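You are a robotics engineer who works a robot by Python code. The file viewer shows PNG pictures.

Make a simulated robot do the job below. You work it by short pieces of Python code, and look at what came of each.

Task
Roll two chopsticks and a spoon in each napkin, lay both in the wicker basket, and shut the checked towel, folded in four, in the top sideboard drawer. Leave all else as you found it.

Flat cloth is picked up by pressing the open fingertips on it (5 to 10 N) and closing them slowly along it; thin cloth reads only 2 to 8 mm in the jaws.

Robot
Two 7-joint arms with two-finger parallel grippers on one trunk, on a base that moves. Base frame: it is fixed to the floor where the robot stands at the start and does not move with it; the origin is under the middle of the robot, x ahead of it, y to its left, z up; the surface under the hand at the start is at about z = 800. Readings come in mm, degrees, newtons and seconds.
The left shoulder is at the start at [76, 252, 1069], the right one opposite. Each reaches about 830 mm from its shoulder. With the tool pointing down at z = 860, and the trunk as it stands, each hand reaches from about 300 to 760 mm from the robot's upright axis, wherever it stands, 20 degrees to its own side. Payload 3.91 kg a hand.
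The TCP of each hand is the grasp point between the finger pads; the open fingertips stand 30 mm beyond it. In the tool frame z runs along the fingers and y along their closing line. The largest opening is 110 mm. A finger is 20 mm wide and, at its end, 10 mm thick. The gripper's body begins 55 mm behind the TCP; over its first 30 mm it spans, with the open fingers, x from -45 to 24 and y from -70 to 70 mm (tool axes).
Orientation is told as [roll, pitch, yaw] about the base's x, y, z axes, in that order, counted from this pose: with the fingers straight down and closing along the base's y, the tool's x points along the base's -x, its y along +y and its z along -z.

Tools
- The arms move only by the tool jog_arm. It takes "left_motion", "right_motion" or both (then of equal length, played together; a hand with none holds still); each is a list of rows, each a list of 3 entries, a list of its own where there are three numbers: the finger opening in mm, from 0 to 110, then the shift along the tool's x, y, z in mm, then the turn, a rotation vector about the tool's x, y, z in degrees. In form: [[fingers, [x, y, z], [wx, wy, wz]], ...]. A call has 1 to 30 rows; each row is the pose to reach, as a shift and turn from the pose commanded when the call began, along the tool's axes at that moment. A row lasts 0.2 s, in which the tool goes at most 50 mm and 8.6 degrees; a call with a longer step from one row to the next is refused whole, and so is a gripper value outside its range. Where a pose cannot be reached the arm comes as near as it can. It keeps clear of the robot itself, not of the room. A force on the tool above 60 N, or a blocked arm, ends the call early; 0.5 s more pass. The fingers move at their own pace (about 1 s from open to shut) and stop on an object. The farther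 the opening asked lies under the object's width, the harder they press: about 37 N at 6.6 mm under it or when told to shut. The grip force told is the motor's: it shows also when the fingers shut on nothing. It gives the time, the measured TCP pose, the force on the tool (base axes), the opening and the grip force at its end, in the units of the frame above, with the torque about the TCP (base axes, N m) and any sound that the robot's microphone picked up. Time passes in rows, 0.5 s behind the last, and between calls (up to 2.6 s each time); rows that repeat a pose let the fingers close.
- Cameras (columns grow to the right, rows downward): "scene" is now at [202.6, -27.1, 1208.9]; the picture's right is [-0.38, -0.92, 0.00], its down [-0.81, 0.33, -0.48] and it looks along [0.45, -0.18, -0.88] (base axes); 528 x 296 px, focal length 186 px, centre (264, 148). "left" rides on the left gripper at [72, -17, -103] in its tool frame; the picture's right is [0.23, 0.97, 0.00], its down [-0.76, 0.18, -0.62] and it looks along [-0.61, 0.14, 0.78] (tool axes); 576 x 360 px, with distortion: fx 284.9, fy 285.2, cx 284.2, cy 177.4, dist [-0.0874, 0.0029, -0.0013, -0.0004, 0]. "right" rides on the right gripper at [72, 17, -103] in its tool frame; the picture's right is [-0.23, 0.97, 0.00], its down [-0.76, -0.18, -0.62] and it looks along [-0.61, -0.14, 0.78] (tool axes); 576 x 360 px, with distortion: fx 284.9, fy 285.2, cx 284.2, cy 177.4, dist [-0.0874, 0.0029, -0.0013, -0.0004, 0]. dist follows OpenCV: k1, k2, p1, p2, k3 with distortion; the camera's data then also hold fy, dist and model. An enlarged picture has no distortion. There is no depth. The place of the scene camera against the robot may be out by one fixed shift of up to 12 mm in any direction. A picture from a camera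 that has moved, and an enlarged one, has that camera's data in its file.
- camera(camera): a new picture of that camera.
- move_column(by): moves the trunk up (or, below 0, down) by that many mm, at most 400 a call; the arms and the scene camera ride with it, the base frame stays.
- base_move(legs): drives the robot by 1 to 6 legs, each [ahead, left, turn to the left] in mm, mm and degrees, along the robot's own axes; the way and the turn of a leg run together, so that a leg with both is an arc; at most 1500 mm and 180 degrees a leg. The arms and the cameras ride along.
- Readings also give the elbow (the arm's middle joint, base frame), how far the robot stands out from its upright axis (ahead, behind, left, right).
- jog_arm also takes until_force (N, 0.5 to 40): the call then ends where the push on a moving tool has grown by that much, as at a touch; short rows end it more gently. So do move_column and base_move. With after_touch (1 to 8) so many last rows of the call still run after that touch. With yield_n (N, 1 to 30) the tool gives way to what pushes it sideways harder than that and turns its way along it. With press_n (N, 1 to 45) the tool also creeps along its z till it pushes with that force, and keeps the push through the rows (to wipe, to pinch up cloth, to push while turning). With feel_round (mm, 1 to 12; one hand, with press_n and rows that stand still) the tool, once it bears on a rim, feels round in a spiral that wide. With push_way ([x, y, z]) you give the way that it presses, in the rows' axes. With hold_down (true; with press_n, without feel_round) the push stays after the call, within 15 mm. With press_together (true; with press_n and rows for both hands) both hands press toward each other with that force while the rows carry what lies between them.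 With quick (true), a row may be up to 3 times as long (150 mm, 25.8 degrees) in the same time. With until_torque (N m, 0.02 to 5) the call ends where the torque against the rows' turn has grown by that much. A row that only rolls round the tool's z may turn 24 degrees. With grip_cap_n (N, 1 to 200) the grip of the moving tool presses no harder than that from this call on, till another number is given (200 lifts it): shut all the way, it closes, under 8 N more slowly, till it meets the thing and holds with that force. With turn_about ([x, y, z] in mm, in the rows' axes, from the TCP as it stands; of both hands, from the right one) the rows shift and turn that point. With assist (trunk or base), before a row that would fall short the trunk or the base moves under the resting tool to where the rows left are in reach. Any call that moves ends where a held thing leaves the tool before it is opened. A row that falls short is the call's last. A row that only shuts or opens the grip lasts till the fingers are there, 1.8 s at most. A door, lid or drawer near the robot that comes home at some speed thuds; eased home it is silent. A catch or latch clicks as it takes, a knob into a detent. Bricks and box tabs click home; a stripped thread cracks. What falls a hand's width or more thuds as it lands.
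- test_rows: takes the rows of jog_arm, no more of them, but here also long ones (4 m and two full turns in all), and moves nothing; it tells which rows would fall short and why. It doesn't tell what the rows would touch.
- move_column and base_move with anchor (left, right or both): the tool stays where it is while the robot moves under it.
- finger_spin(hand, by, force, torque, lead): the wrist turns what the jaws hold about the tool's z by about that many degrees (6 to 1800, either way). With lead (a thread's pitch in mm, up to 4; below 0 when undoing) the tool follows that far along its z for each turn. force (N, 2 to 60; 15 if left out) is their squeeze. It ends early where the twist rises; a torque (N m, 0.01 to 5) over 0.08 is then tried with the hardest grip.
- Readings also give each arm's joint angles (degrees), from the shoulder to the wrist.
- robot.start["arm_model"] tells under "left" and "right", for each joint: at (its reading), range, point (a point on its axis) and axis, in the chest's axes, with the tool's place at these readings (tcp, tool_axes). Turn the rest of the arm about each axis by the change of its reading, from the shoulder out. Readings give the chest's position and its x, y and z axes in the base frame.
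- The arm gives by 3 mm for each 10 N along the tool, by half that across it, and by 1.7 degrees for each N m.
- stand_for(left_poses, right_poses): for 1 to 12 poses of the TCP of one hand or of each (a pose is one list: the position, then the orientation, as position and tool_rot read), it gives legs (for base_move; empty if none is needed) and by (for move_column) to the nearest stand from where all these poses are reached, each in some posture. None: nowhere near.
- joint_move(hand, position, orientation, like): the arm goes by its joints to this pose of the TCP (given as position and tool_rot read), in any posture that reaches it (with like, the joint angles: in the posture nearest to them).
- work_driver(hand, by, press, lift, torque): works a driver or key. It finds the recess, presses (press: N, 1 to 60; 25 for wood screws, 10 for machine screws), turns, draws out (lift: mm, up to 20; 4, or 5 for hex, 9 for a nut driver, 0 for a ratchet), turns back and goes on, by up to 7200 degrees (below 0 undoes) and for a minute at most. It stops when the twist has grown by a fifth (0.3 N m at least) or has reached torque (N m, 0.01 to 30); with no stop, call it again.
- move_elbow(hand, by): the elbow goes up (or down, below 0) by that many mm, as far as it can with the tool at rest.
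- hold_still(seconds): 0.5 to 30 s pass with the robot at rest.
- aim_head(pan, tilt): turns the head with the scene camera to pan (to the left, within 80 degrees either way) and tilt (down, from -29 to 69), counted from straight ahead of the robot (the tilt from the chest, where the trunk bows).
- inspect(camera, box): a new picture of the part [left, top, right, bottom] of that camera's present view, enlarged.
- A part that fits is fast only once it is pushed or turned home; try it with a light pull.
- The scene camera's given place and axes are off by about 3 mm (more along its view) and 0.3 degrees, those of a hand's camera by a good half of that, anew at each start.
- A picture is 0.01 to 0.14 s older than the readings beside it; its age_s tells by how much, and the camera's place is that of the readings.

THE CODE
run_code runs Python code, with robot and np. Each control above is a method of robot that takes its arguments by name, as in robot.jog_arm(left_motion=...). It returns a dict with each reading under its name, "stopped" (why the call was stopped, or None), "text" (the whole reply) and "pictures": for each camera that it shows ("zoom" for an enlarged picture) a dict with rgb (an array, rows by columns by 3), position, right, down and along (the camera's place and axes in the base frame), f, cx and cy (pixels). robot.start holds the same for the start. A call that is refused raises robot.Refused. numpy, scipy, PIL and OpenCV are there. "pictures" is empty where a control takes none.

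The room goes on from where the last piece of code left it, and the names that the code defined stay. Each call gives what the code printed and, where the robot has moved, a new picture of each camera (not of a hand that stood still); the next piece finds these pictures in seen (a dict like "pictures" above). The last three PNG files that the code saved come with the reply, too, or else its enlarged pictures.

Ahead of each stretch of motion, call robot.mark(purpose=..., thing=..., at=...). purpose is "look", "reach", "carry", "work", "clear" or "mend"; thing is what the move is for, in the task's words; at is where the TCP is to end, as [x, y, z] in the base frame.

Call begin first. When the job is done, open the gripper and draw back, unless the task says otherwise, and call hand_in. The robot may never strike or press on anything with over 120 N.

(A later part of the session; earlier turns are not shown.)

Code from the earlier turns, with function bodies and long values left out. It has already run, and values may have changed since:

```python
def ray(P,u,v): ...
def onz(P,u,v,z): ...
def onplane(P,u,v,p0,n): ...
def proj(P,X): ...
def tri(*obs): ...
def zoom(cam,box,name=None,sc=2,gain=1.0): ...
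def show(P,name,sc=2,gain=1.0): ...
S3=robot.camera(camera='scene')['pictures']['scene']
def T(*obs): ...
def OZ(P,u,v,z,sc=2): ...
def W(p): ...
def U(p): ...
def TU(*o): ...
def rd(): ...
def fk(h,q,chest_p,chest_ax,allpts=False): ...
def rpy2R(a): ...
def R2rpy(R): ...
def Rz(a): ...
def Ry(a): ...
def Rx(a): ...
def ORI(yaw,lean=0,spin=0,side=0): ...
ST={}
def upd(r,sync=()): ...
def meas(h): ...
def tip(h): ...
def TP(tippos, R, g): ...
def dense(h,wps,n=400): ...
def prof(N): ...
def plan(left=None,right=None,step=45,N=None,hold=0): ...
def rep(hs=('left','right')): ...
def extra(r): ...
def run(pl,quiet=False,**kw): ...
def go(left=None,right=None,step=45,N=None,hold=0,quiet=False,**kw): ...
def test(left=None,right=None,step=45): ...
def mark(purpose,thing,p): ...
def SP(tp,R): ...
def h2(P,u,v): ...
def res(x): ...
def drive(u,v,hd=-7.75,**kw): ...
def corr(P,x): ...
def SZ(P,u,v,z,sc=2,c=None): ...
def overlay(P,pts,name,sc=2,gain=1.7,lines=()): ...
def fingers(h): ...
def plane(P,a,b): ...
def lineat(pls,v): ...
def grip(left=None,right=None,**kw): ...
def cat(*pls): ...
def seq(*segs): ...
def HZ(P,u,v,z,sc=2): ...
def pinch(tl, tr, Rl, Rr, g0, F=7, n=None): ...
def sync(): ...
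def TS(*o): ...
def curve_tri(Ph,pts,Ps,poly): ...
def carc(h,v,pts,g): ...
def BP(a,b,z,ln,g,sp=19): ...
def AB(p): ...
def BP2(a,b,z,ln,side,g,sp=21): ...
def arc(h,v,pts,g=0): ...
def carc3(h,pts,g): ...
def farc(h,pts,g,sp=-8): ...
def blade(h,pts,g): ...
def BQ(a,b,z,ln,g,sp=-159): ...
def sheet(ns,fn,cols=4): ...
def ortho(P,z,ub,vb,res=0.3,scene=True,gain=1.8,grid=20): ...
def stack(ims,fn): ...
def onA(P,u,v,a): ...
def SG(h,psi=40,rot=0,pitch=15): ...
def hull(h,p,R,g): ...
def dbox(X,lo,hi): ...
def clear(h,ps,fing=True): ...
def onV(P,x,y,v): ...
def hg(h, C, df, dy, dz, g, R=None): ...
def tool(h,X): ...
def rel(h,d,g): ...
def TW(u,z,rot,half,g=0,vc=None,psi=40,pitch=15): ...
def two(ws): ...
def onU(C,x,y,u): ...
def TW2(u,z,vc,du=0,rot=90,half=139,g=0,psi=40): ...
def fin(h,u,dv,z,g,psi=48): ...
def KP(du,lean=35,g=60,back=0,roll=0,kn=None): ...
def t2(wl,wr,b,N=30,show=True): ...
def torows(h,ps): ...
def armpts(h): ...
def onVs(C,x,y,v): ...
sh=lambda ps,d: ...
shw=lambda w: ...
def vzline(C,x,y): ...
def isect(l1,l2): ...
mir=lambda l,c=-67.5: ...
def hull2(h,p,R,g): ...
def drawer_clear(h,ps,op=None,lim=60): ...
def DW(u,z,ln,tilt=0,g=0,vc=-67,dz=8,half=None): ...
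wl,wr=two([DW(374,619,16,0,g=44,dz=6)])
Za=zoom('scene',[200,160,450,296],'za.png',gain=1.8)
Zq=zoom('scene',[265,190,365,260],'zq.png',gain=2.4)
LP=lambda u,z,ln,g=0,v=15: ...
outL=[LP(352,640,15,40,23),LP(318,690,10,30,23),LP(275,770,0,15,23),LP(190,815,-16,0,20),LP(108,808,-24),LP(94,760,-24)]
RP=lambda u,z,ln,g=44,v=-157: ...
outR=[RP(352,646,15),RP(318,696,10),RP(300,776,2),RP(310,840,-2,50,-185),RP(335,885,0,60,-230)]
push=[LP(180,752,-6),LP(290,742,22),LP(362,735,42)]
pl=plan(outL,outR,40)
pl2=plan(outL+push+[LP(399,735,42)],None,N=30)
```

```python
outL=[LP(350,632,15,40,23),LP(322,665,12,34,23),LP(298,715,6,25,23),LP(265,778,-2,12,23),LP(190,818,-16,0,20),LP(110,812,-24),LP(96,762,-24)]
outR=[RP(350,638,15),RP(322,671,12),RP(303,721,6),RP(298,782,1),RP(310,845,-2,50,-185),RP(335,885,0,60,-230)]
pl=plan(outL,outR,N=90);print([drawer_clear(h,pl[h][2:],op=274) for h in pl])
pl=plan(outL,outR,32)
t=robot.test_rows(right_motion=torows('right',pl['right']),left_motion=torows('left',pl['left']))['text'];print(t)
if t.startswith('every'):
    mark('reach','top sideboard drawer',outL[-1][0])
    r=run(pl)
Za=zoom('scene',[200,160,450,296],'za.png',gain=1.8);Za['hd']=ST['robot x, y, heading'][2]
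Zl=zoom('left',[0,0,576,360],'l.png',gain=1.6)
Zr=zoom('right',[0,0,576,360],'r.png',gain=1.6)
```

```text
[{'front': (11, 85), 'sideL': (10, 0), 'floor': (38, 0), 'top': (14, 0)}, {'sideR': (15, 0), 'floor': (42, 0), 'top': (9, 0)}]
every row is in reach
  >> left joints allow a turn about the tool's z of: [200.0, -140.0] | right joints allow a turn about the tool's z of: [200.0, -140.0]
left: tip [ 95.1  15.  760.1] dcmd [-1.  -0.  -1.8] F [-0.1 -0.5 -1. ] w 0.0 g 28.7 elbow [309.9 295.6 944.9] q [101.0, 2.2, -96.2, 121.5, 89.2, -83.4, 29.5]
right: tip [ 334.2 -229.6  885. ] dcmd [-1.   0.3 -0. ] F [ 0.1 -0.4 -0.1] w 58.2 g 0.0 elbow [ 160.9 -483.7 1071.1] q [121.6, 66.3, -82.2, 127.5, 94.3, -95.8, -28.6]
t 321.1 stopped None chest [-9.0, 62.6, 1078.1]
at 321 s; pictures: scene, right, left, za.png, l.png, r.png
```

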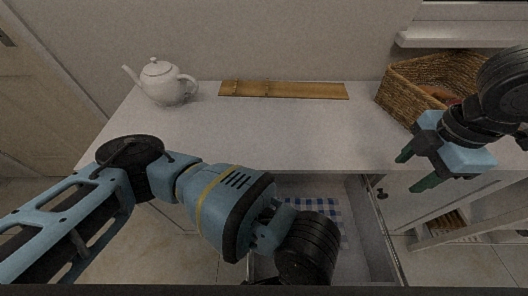

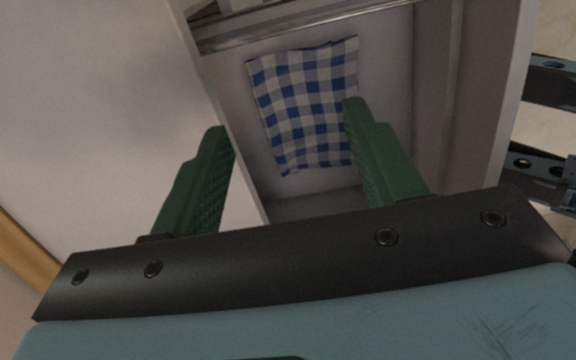

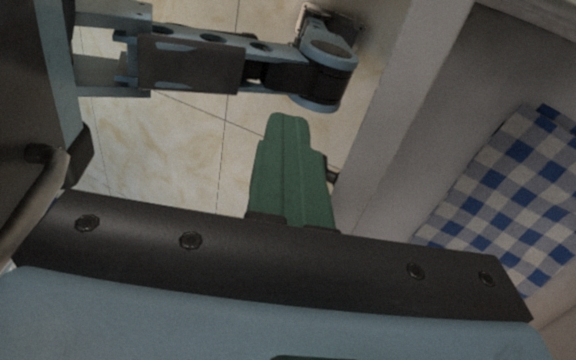

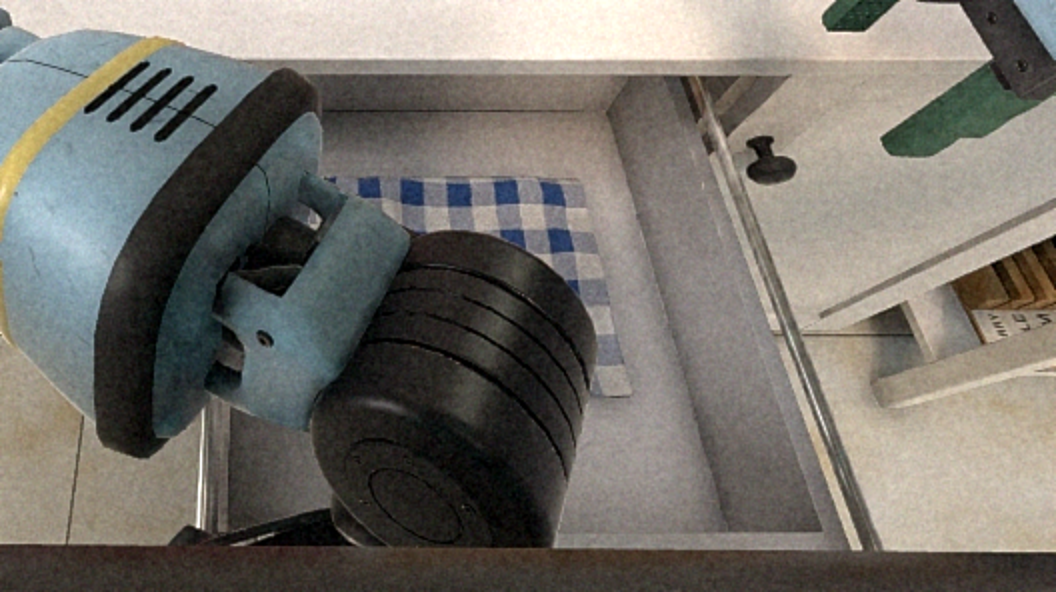

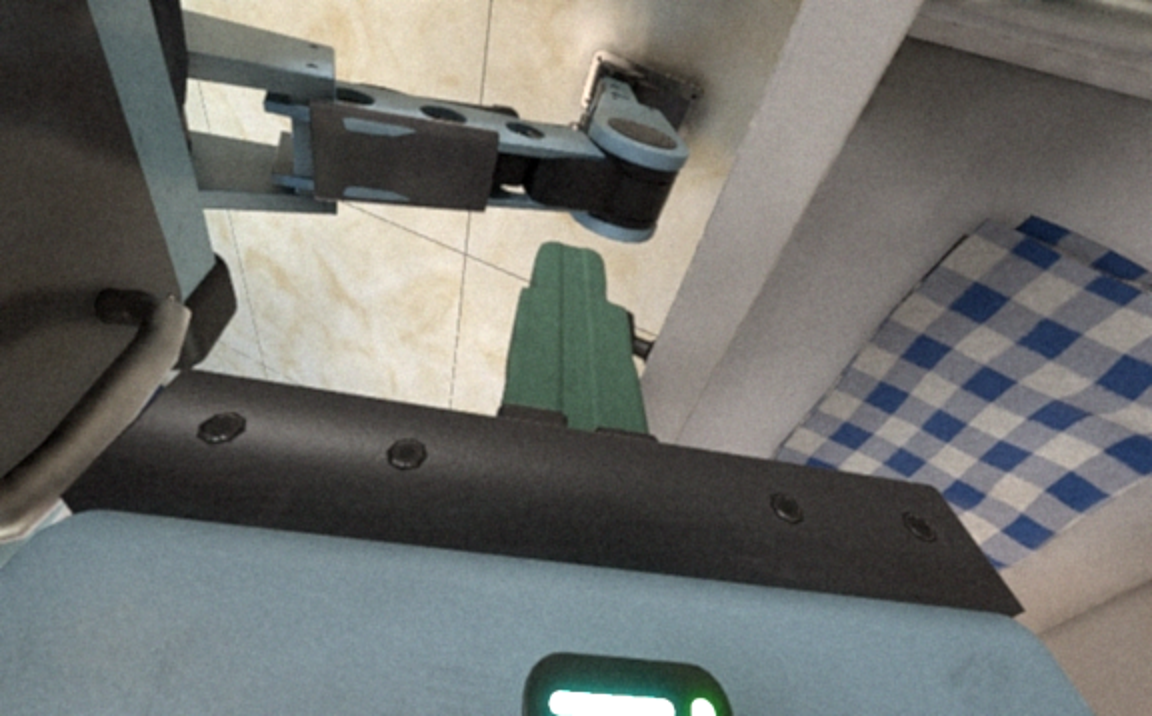

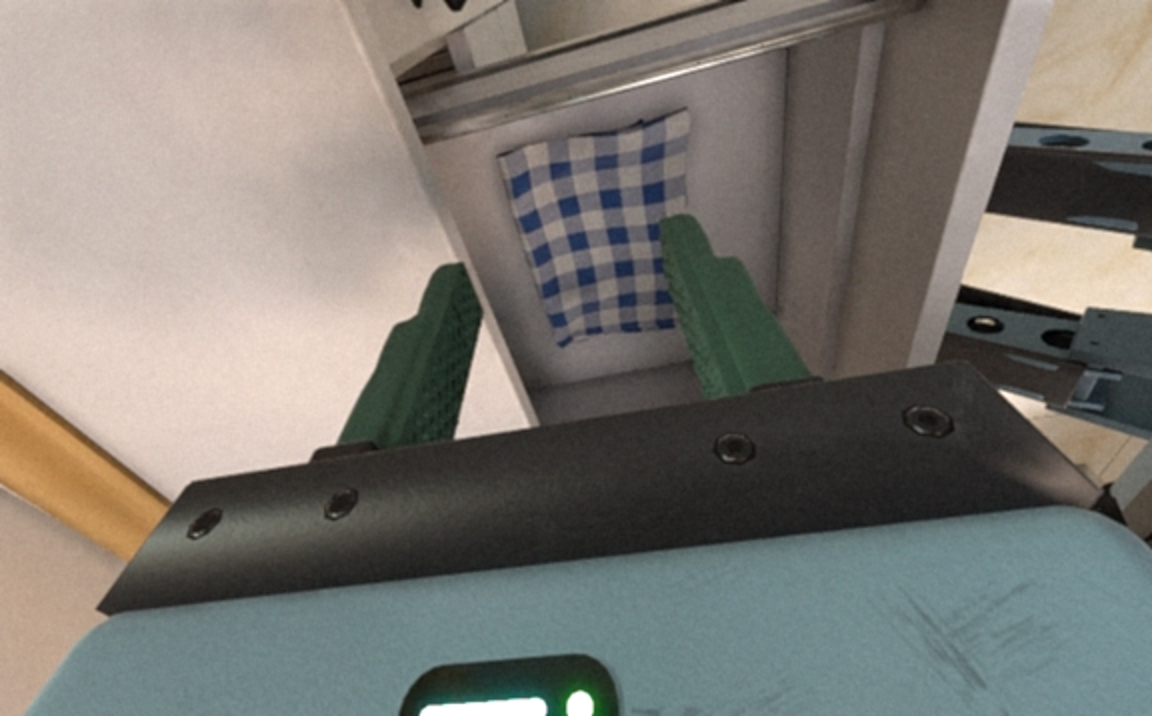

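```python
push=[LP(118,760,-21),LP(185,752,-5),LP(290,742,22),LP(358,735,42)]
pl=plan(push,None,30)
pl['left']=[LP(106,761,-23)]+pl['left'][0:]
print([round(float((p+30*R[:,2])[0])) for p,R,g in pl['left']])
t=robot.test_rows(left_motion=torows('left',pl['left']))['text'];print(t)
if t.startswith('every'):
    mark('work','top sideboard drawer',LP(397,735,42)[0])
    r=run(pl)
    if not r['stopped']:
        r=go(left=[LP(404,735,42)],N=4,until_force=12)
Za=zoom('scene',[200,150,430,260],'za.png',gain=1.8);Za['hd']=ST['robot x, y, heading'][2]
Zl=zoom('left',[0,0,576,360],'l.png',gain=1.6)
Zr=zoom('right',[0,0,576,360],'r.png',gain=1.6)
```

```text
[106, 113, 138, 160, 181, 202, 222, 243, 263, 283, 301, 320, 337, 351, 358]
every row is in reach
  >> left joints allow a turn about the tool's z of: [60.0, -220.0]
left: tip [357.4  15.2 735.2] dcmd [-0.7  0.2  0.1] F [-2.5  0.3  3.7] w 0.0 g 28.3 elbow [ 328.3  272.7 1021.1] q [116.4, -2.4, -117.1, 113.6, 37.8, -92.3, 37.1]
t 324.3 stopped None chest [-9.0, 62.7, 1077.3]
  >> left joints allow a turn about the tool's z of: [70.0, -220.0] | heard: click
left: tip [402.6  15.3 734.5] dcmd [0. 0. 0.] F [-3.   1.   2.6] w 0.0 g 28.5 elbow [ 330.6  284.3 1029. ] q [117.6, -0.3, -116.9, 107.4, 38.4, -85.4, 31.7]
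t 326.5 stopped None chest [-9.1, 62.9, 1078.1]
at 327 s; pictures: scene, left, za.png, l.png, r.png
```

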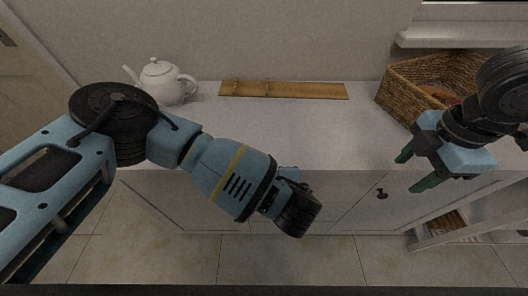

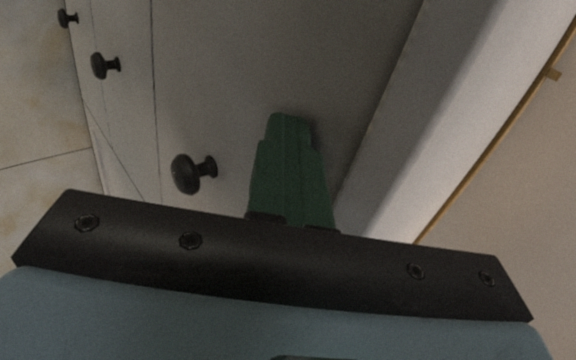

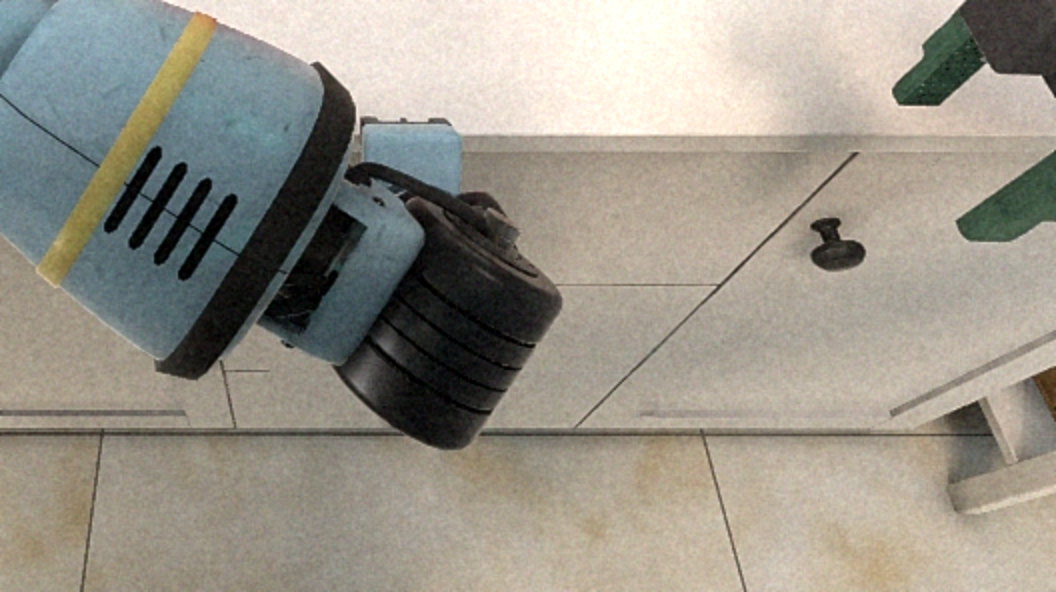

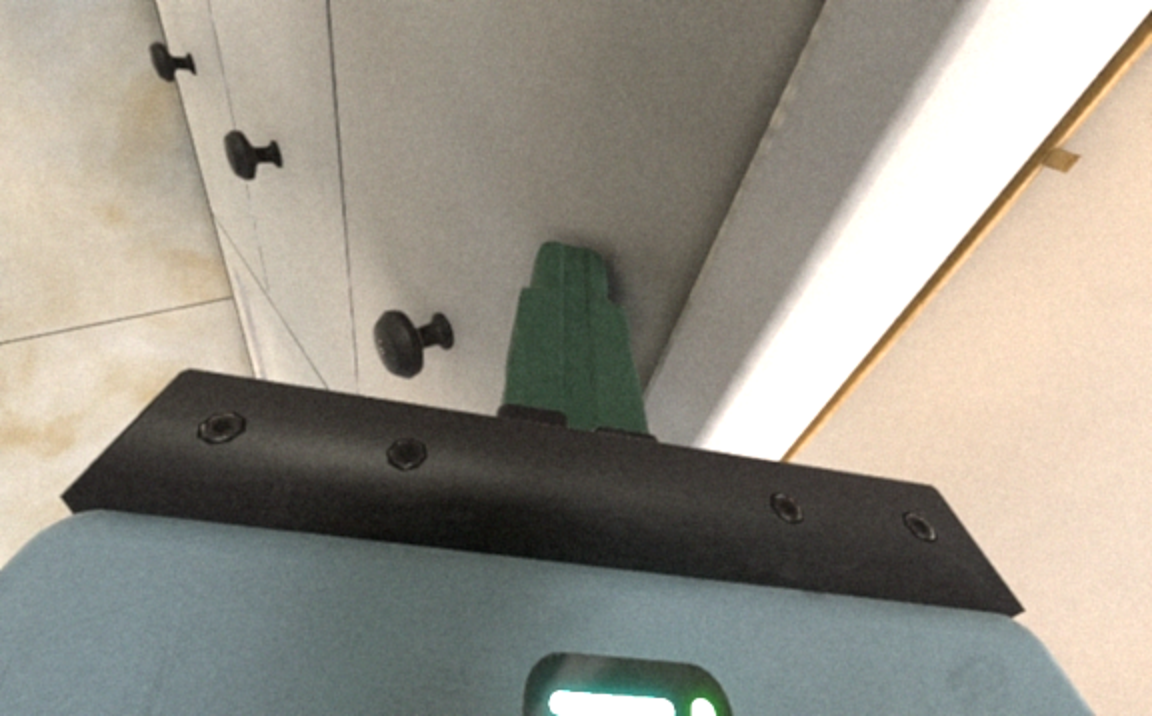

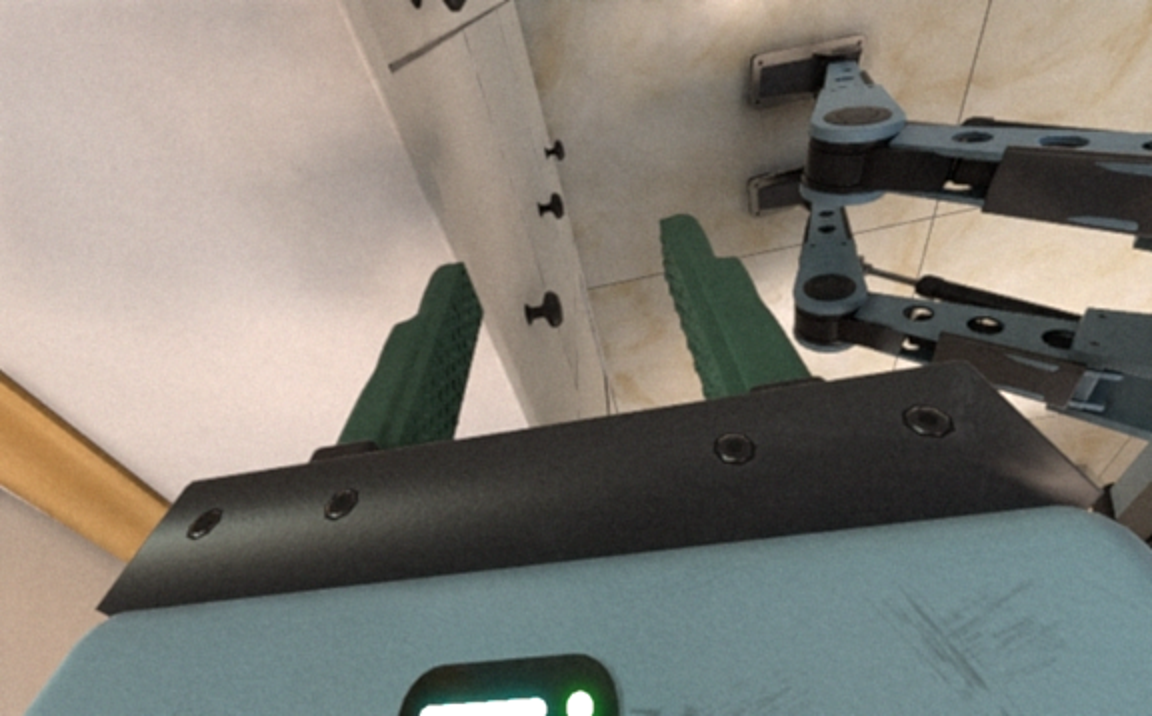

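```python
wl=[LP(360,745,38,20,25),TP([290,140,785],ORI(-75,15),70),TP([275,270,790],ORI(-60,0),90)]
wr=[TP([285,-290,790],ORI(70,0),90)]
pl=plan(wl,wr,45);print([drawer_clear(h,pl[h],op=0) for h in pl],[clear(h,pl[h]) for h in pl])
t=robot.test_rows(right_motion=torows('right',pl['right']),left_motion=torows('left',pl['left']))['text'];print(t)
if t.startswith('every'):
    mark('clear','top sideboard drawer',wl[-1][0])
    r=run(pl)
Za=zoom('scene',[200,150,430,260],'za.png',gain=1.8);Za['hd']=ST['robot x, y, heading'][2]
Zb=zoom('scene',[365,40,528,145],'zb.png',gain=1.8);Zb['hd']=Za['hd']
Zc=zoom('scene',[100,30,380,130],'zc.png',gain=1.5);Zc['hd']=Za['hd']
```

```text
[{'front': (13, 0), 'top': (16, 0)}, {'top': (45, 5)}] [{'table': (2, 0)}, {'table': (45, 5)}]
every row is in reach
  >> left joints allow a turn about the tool's z of: [190.0, -150.0] | right joints allow a turn about the tool's z of: [180.0, -150.0]
left: tip [276.  269.7 790. ] dcmd [ 0.8 -0.2  0. ] F [-0.3 -0.2  0.3] w 90.7 g 0.1 elbow [ 214.4  569.2 1057.9] q [121.2, 55.1, -102.0, 138.5, 79.9, -81.8, 24.0]
right: tip [ 284.1 -289.6  790.3] dcmd [-1.   0.3  0.3] F [0.1 0.1 0.2] w 88.2 g 0.0 elbow [  77.3 -516.3 1050.9] q [109.4, 81.6, -88.7, 134.2, 80.8, -83.1, -16.6]
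t 328.9 stopped None chest [-8.8, 62.4, 1077.4]
at 329 s; pictures: scene, right, left, za.png, zb.png, zc.png
```

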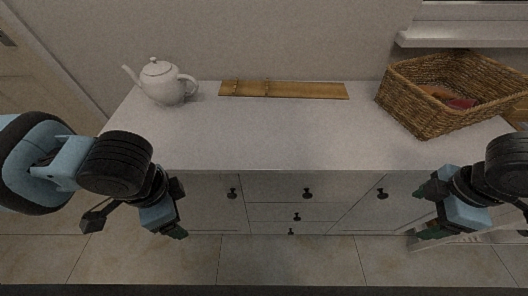

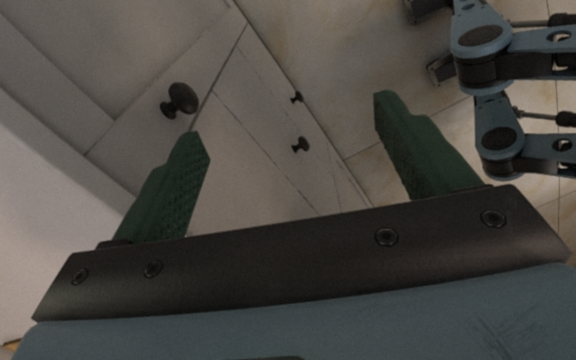

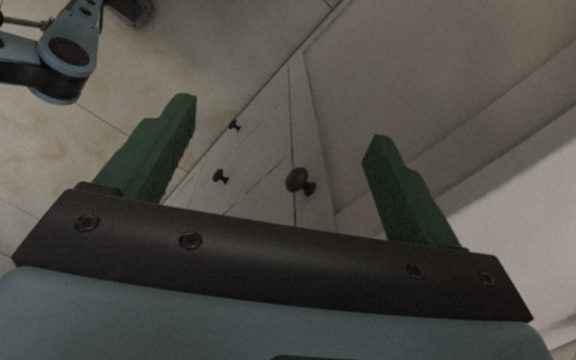

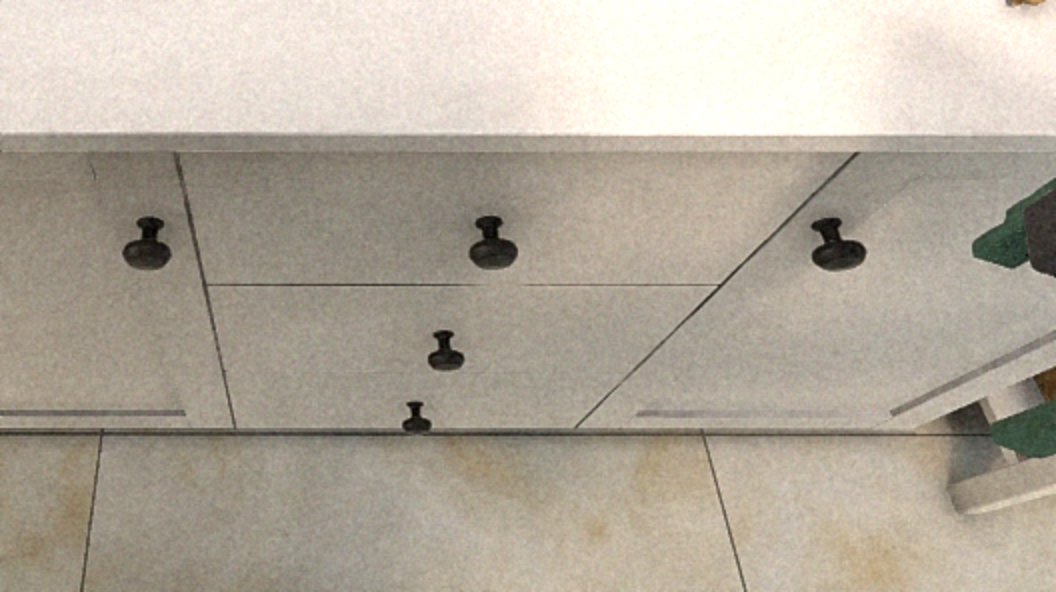

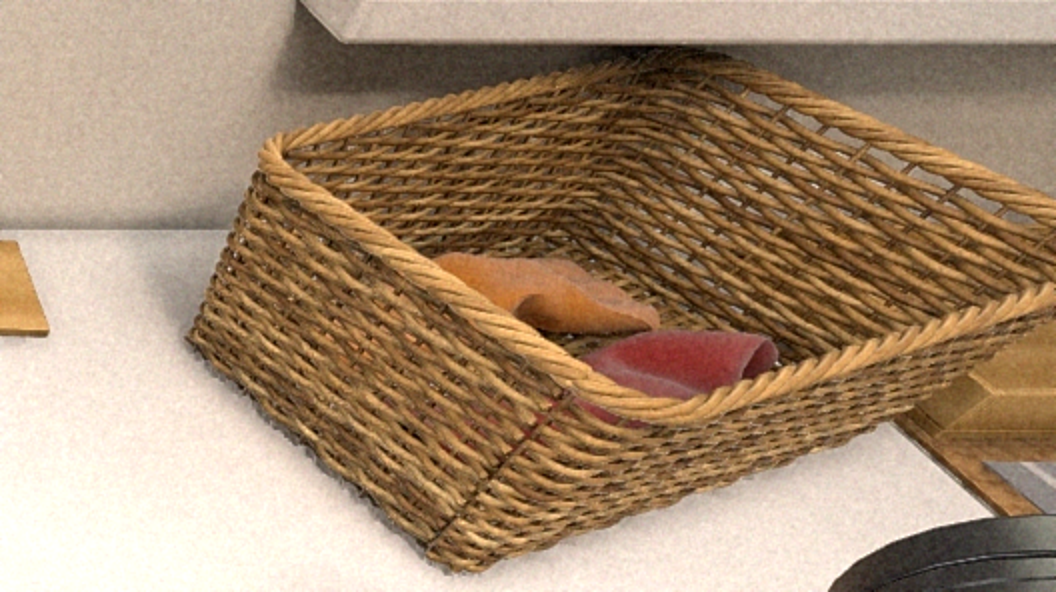

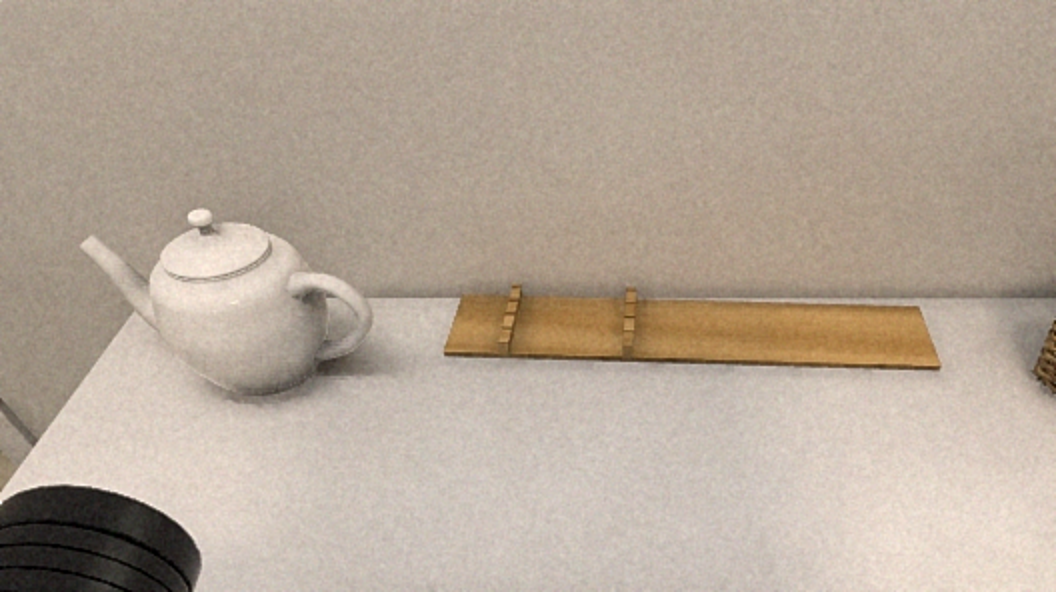

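```python
Sn=zoom('scene',[0,0,528,296]);Sn['hd']=ST['robot x, y, heading'][2]
Q=dict(S3);Q['hd']=-0.2
stack([ortho(Q,803,(380,830),(-700,560),res=1.1,gain=1.5,grid=50),ortho(Sn,803,(380,830),(-700,560),res=1.1,gain=1.5,grid=50)],'a.png')
print('board now',SZ(Zc,445,353,806),SZ(Zc,940,366,806))
```

```text
board now [710.6 246.3 806. ] [ 695.6 -235.9  806. ]
at 329 s; pictures: a.png
```

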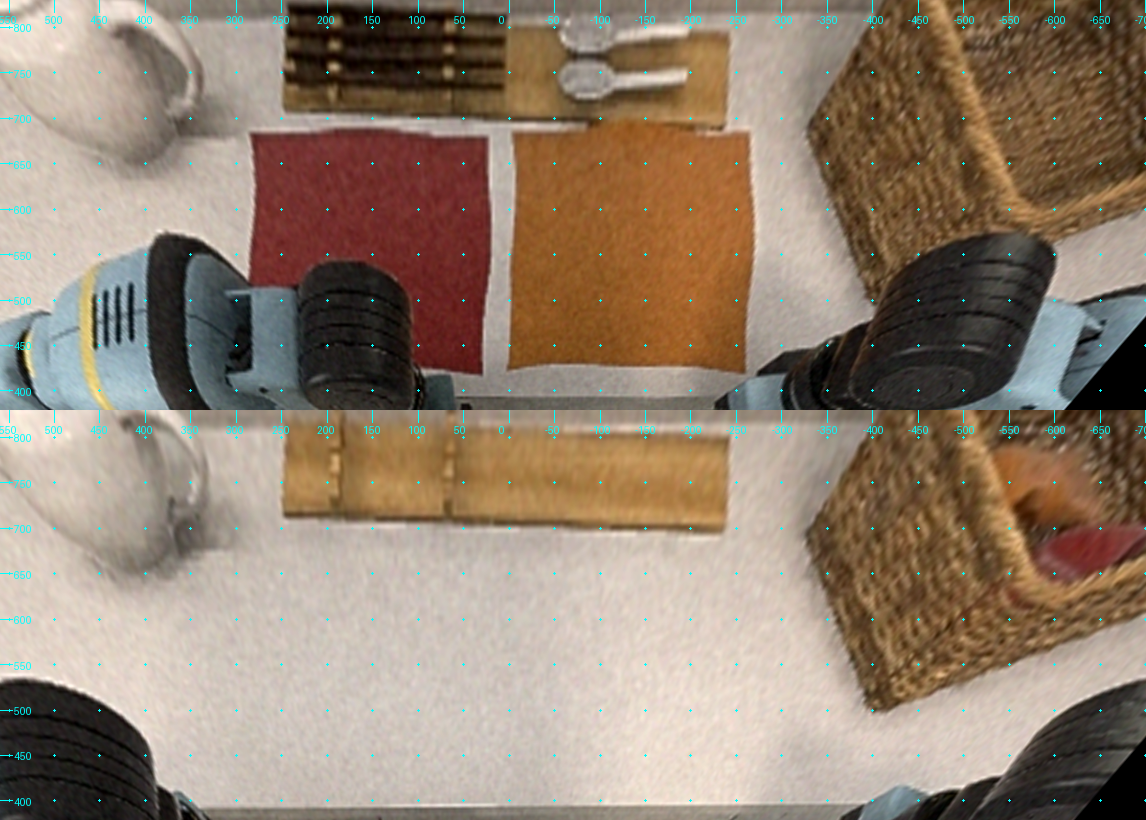

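Request:
hand_in()

```text
Handed in.
```

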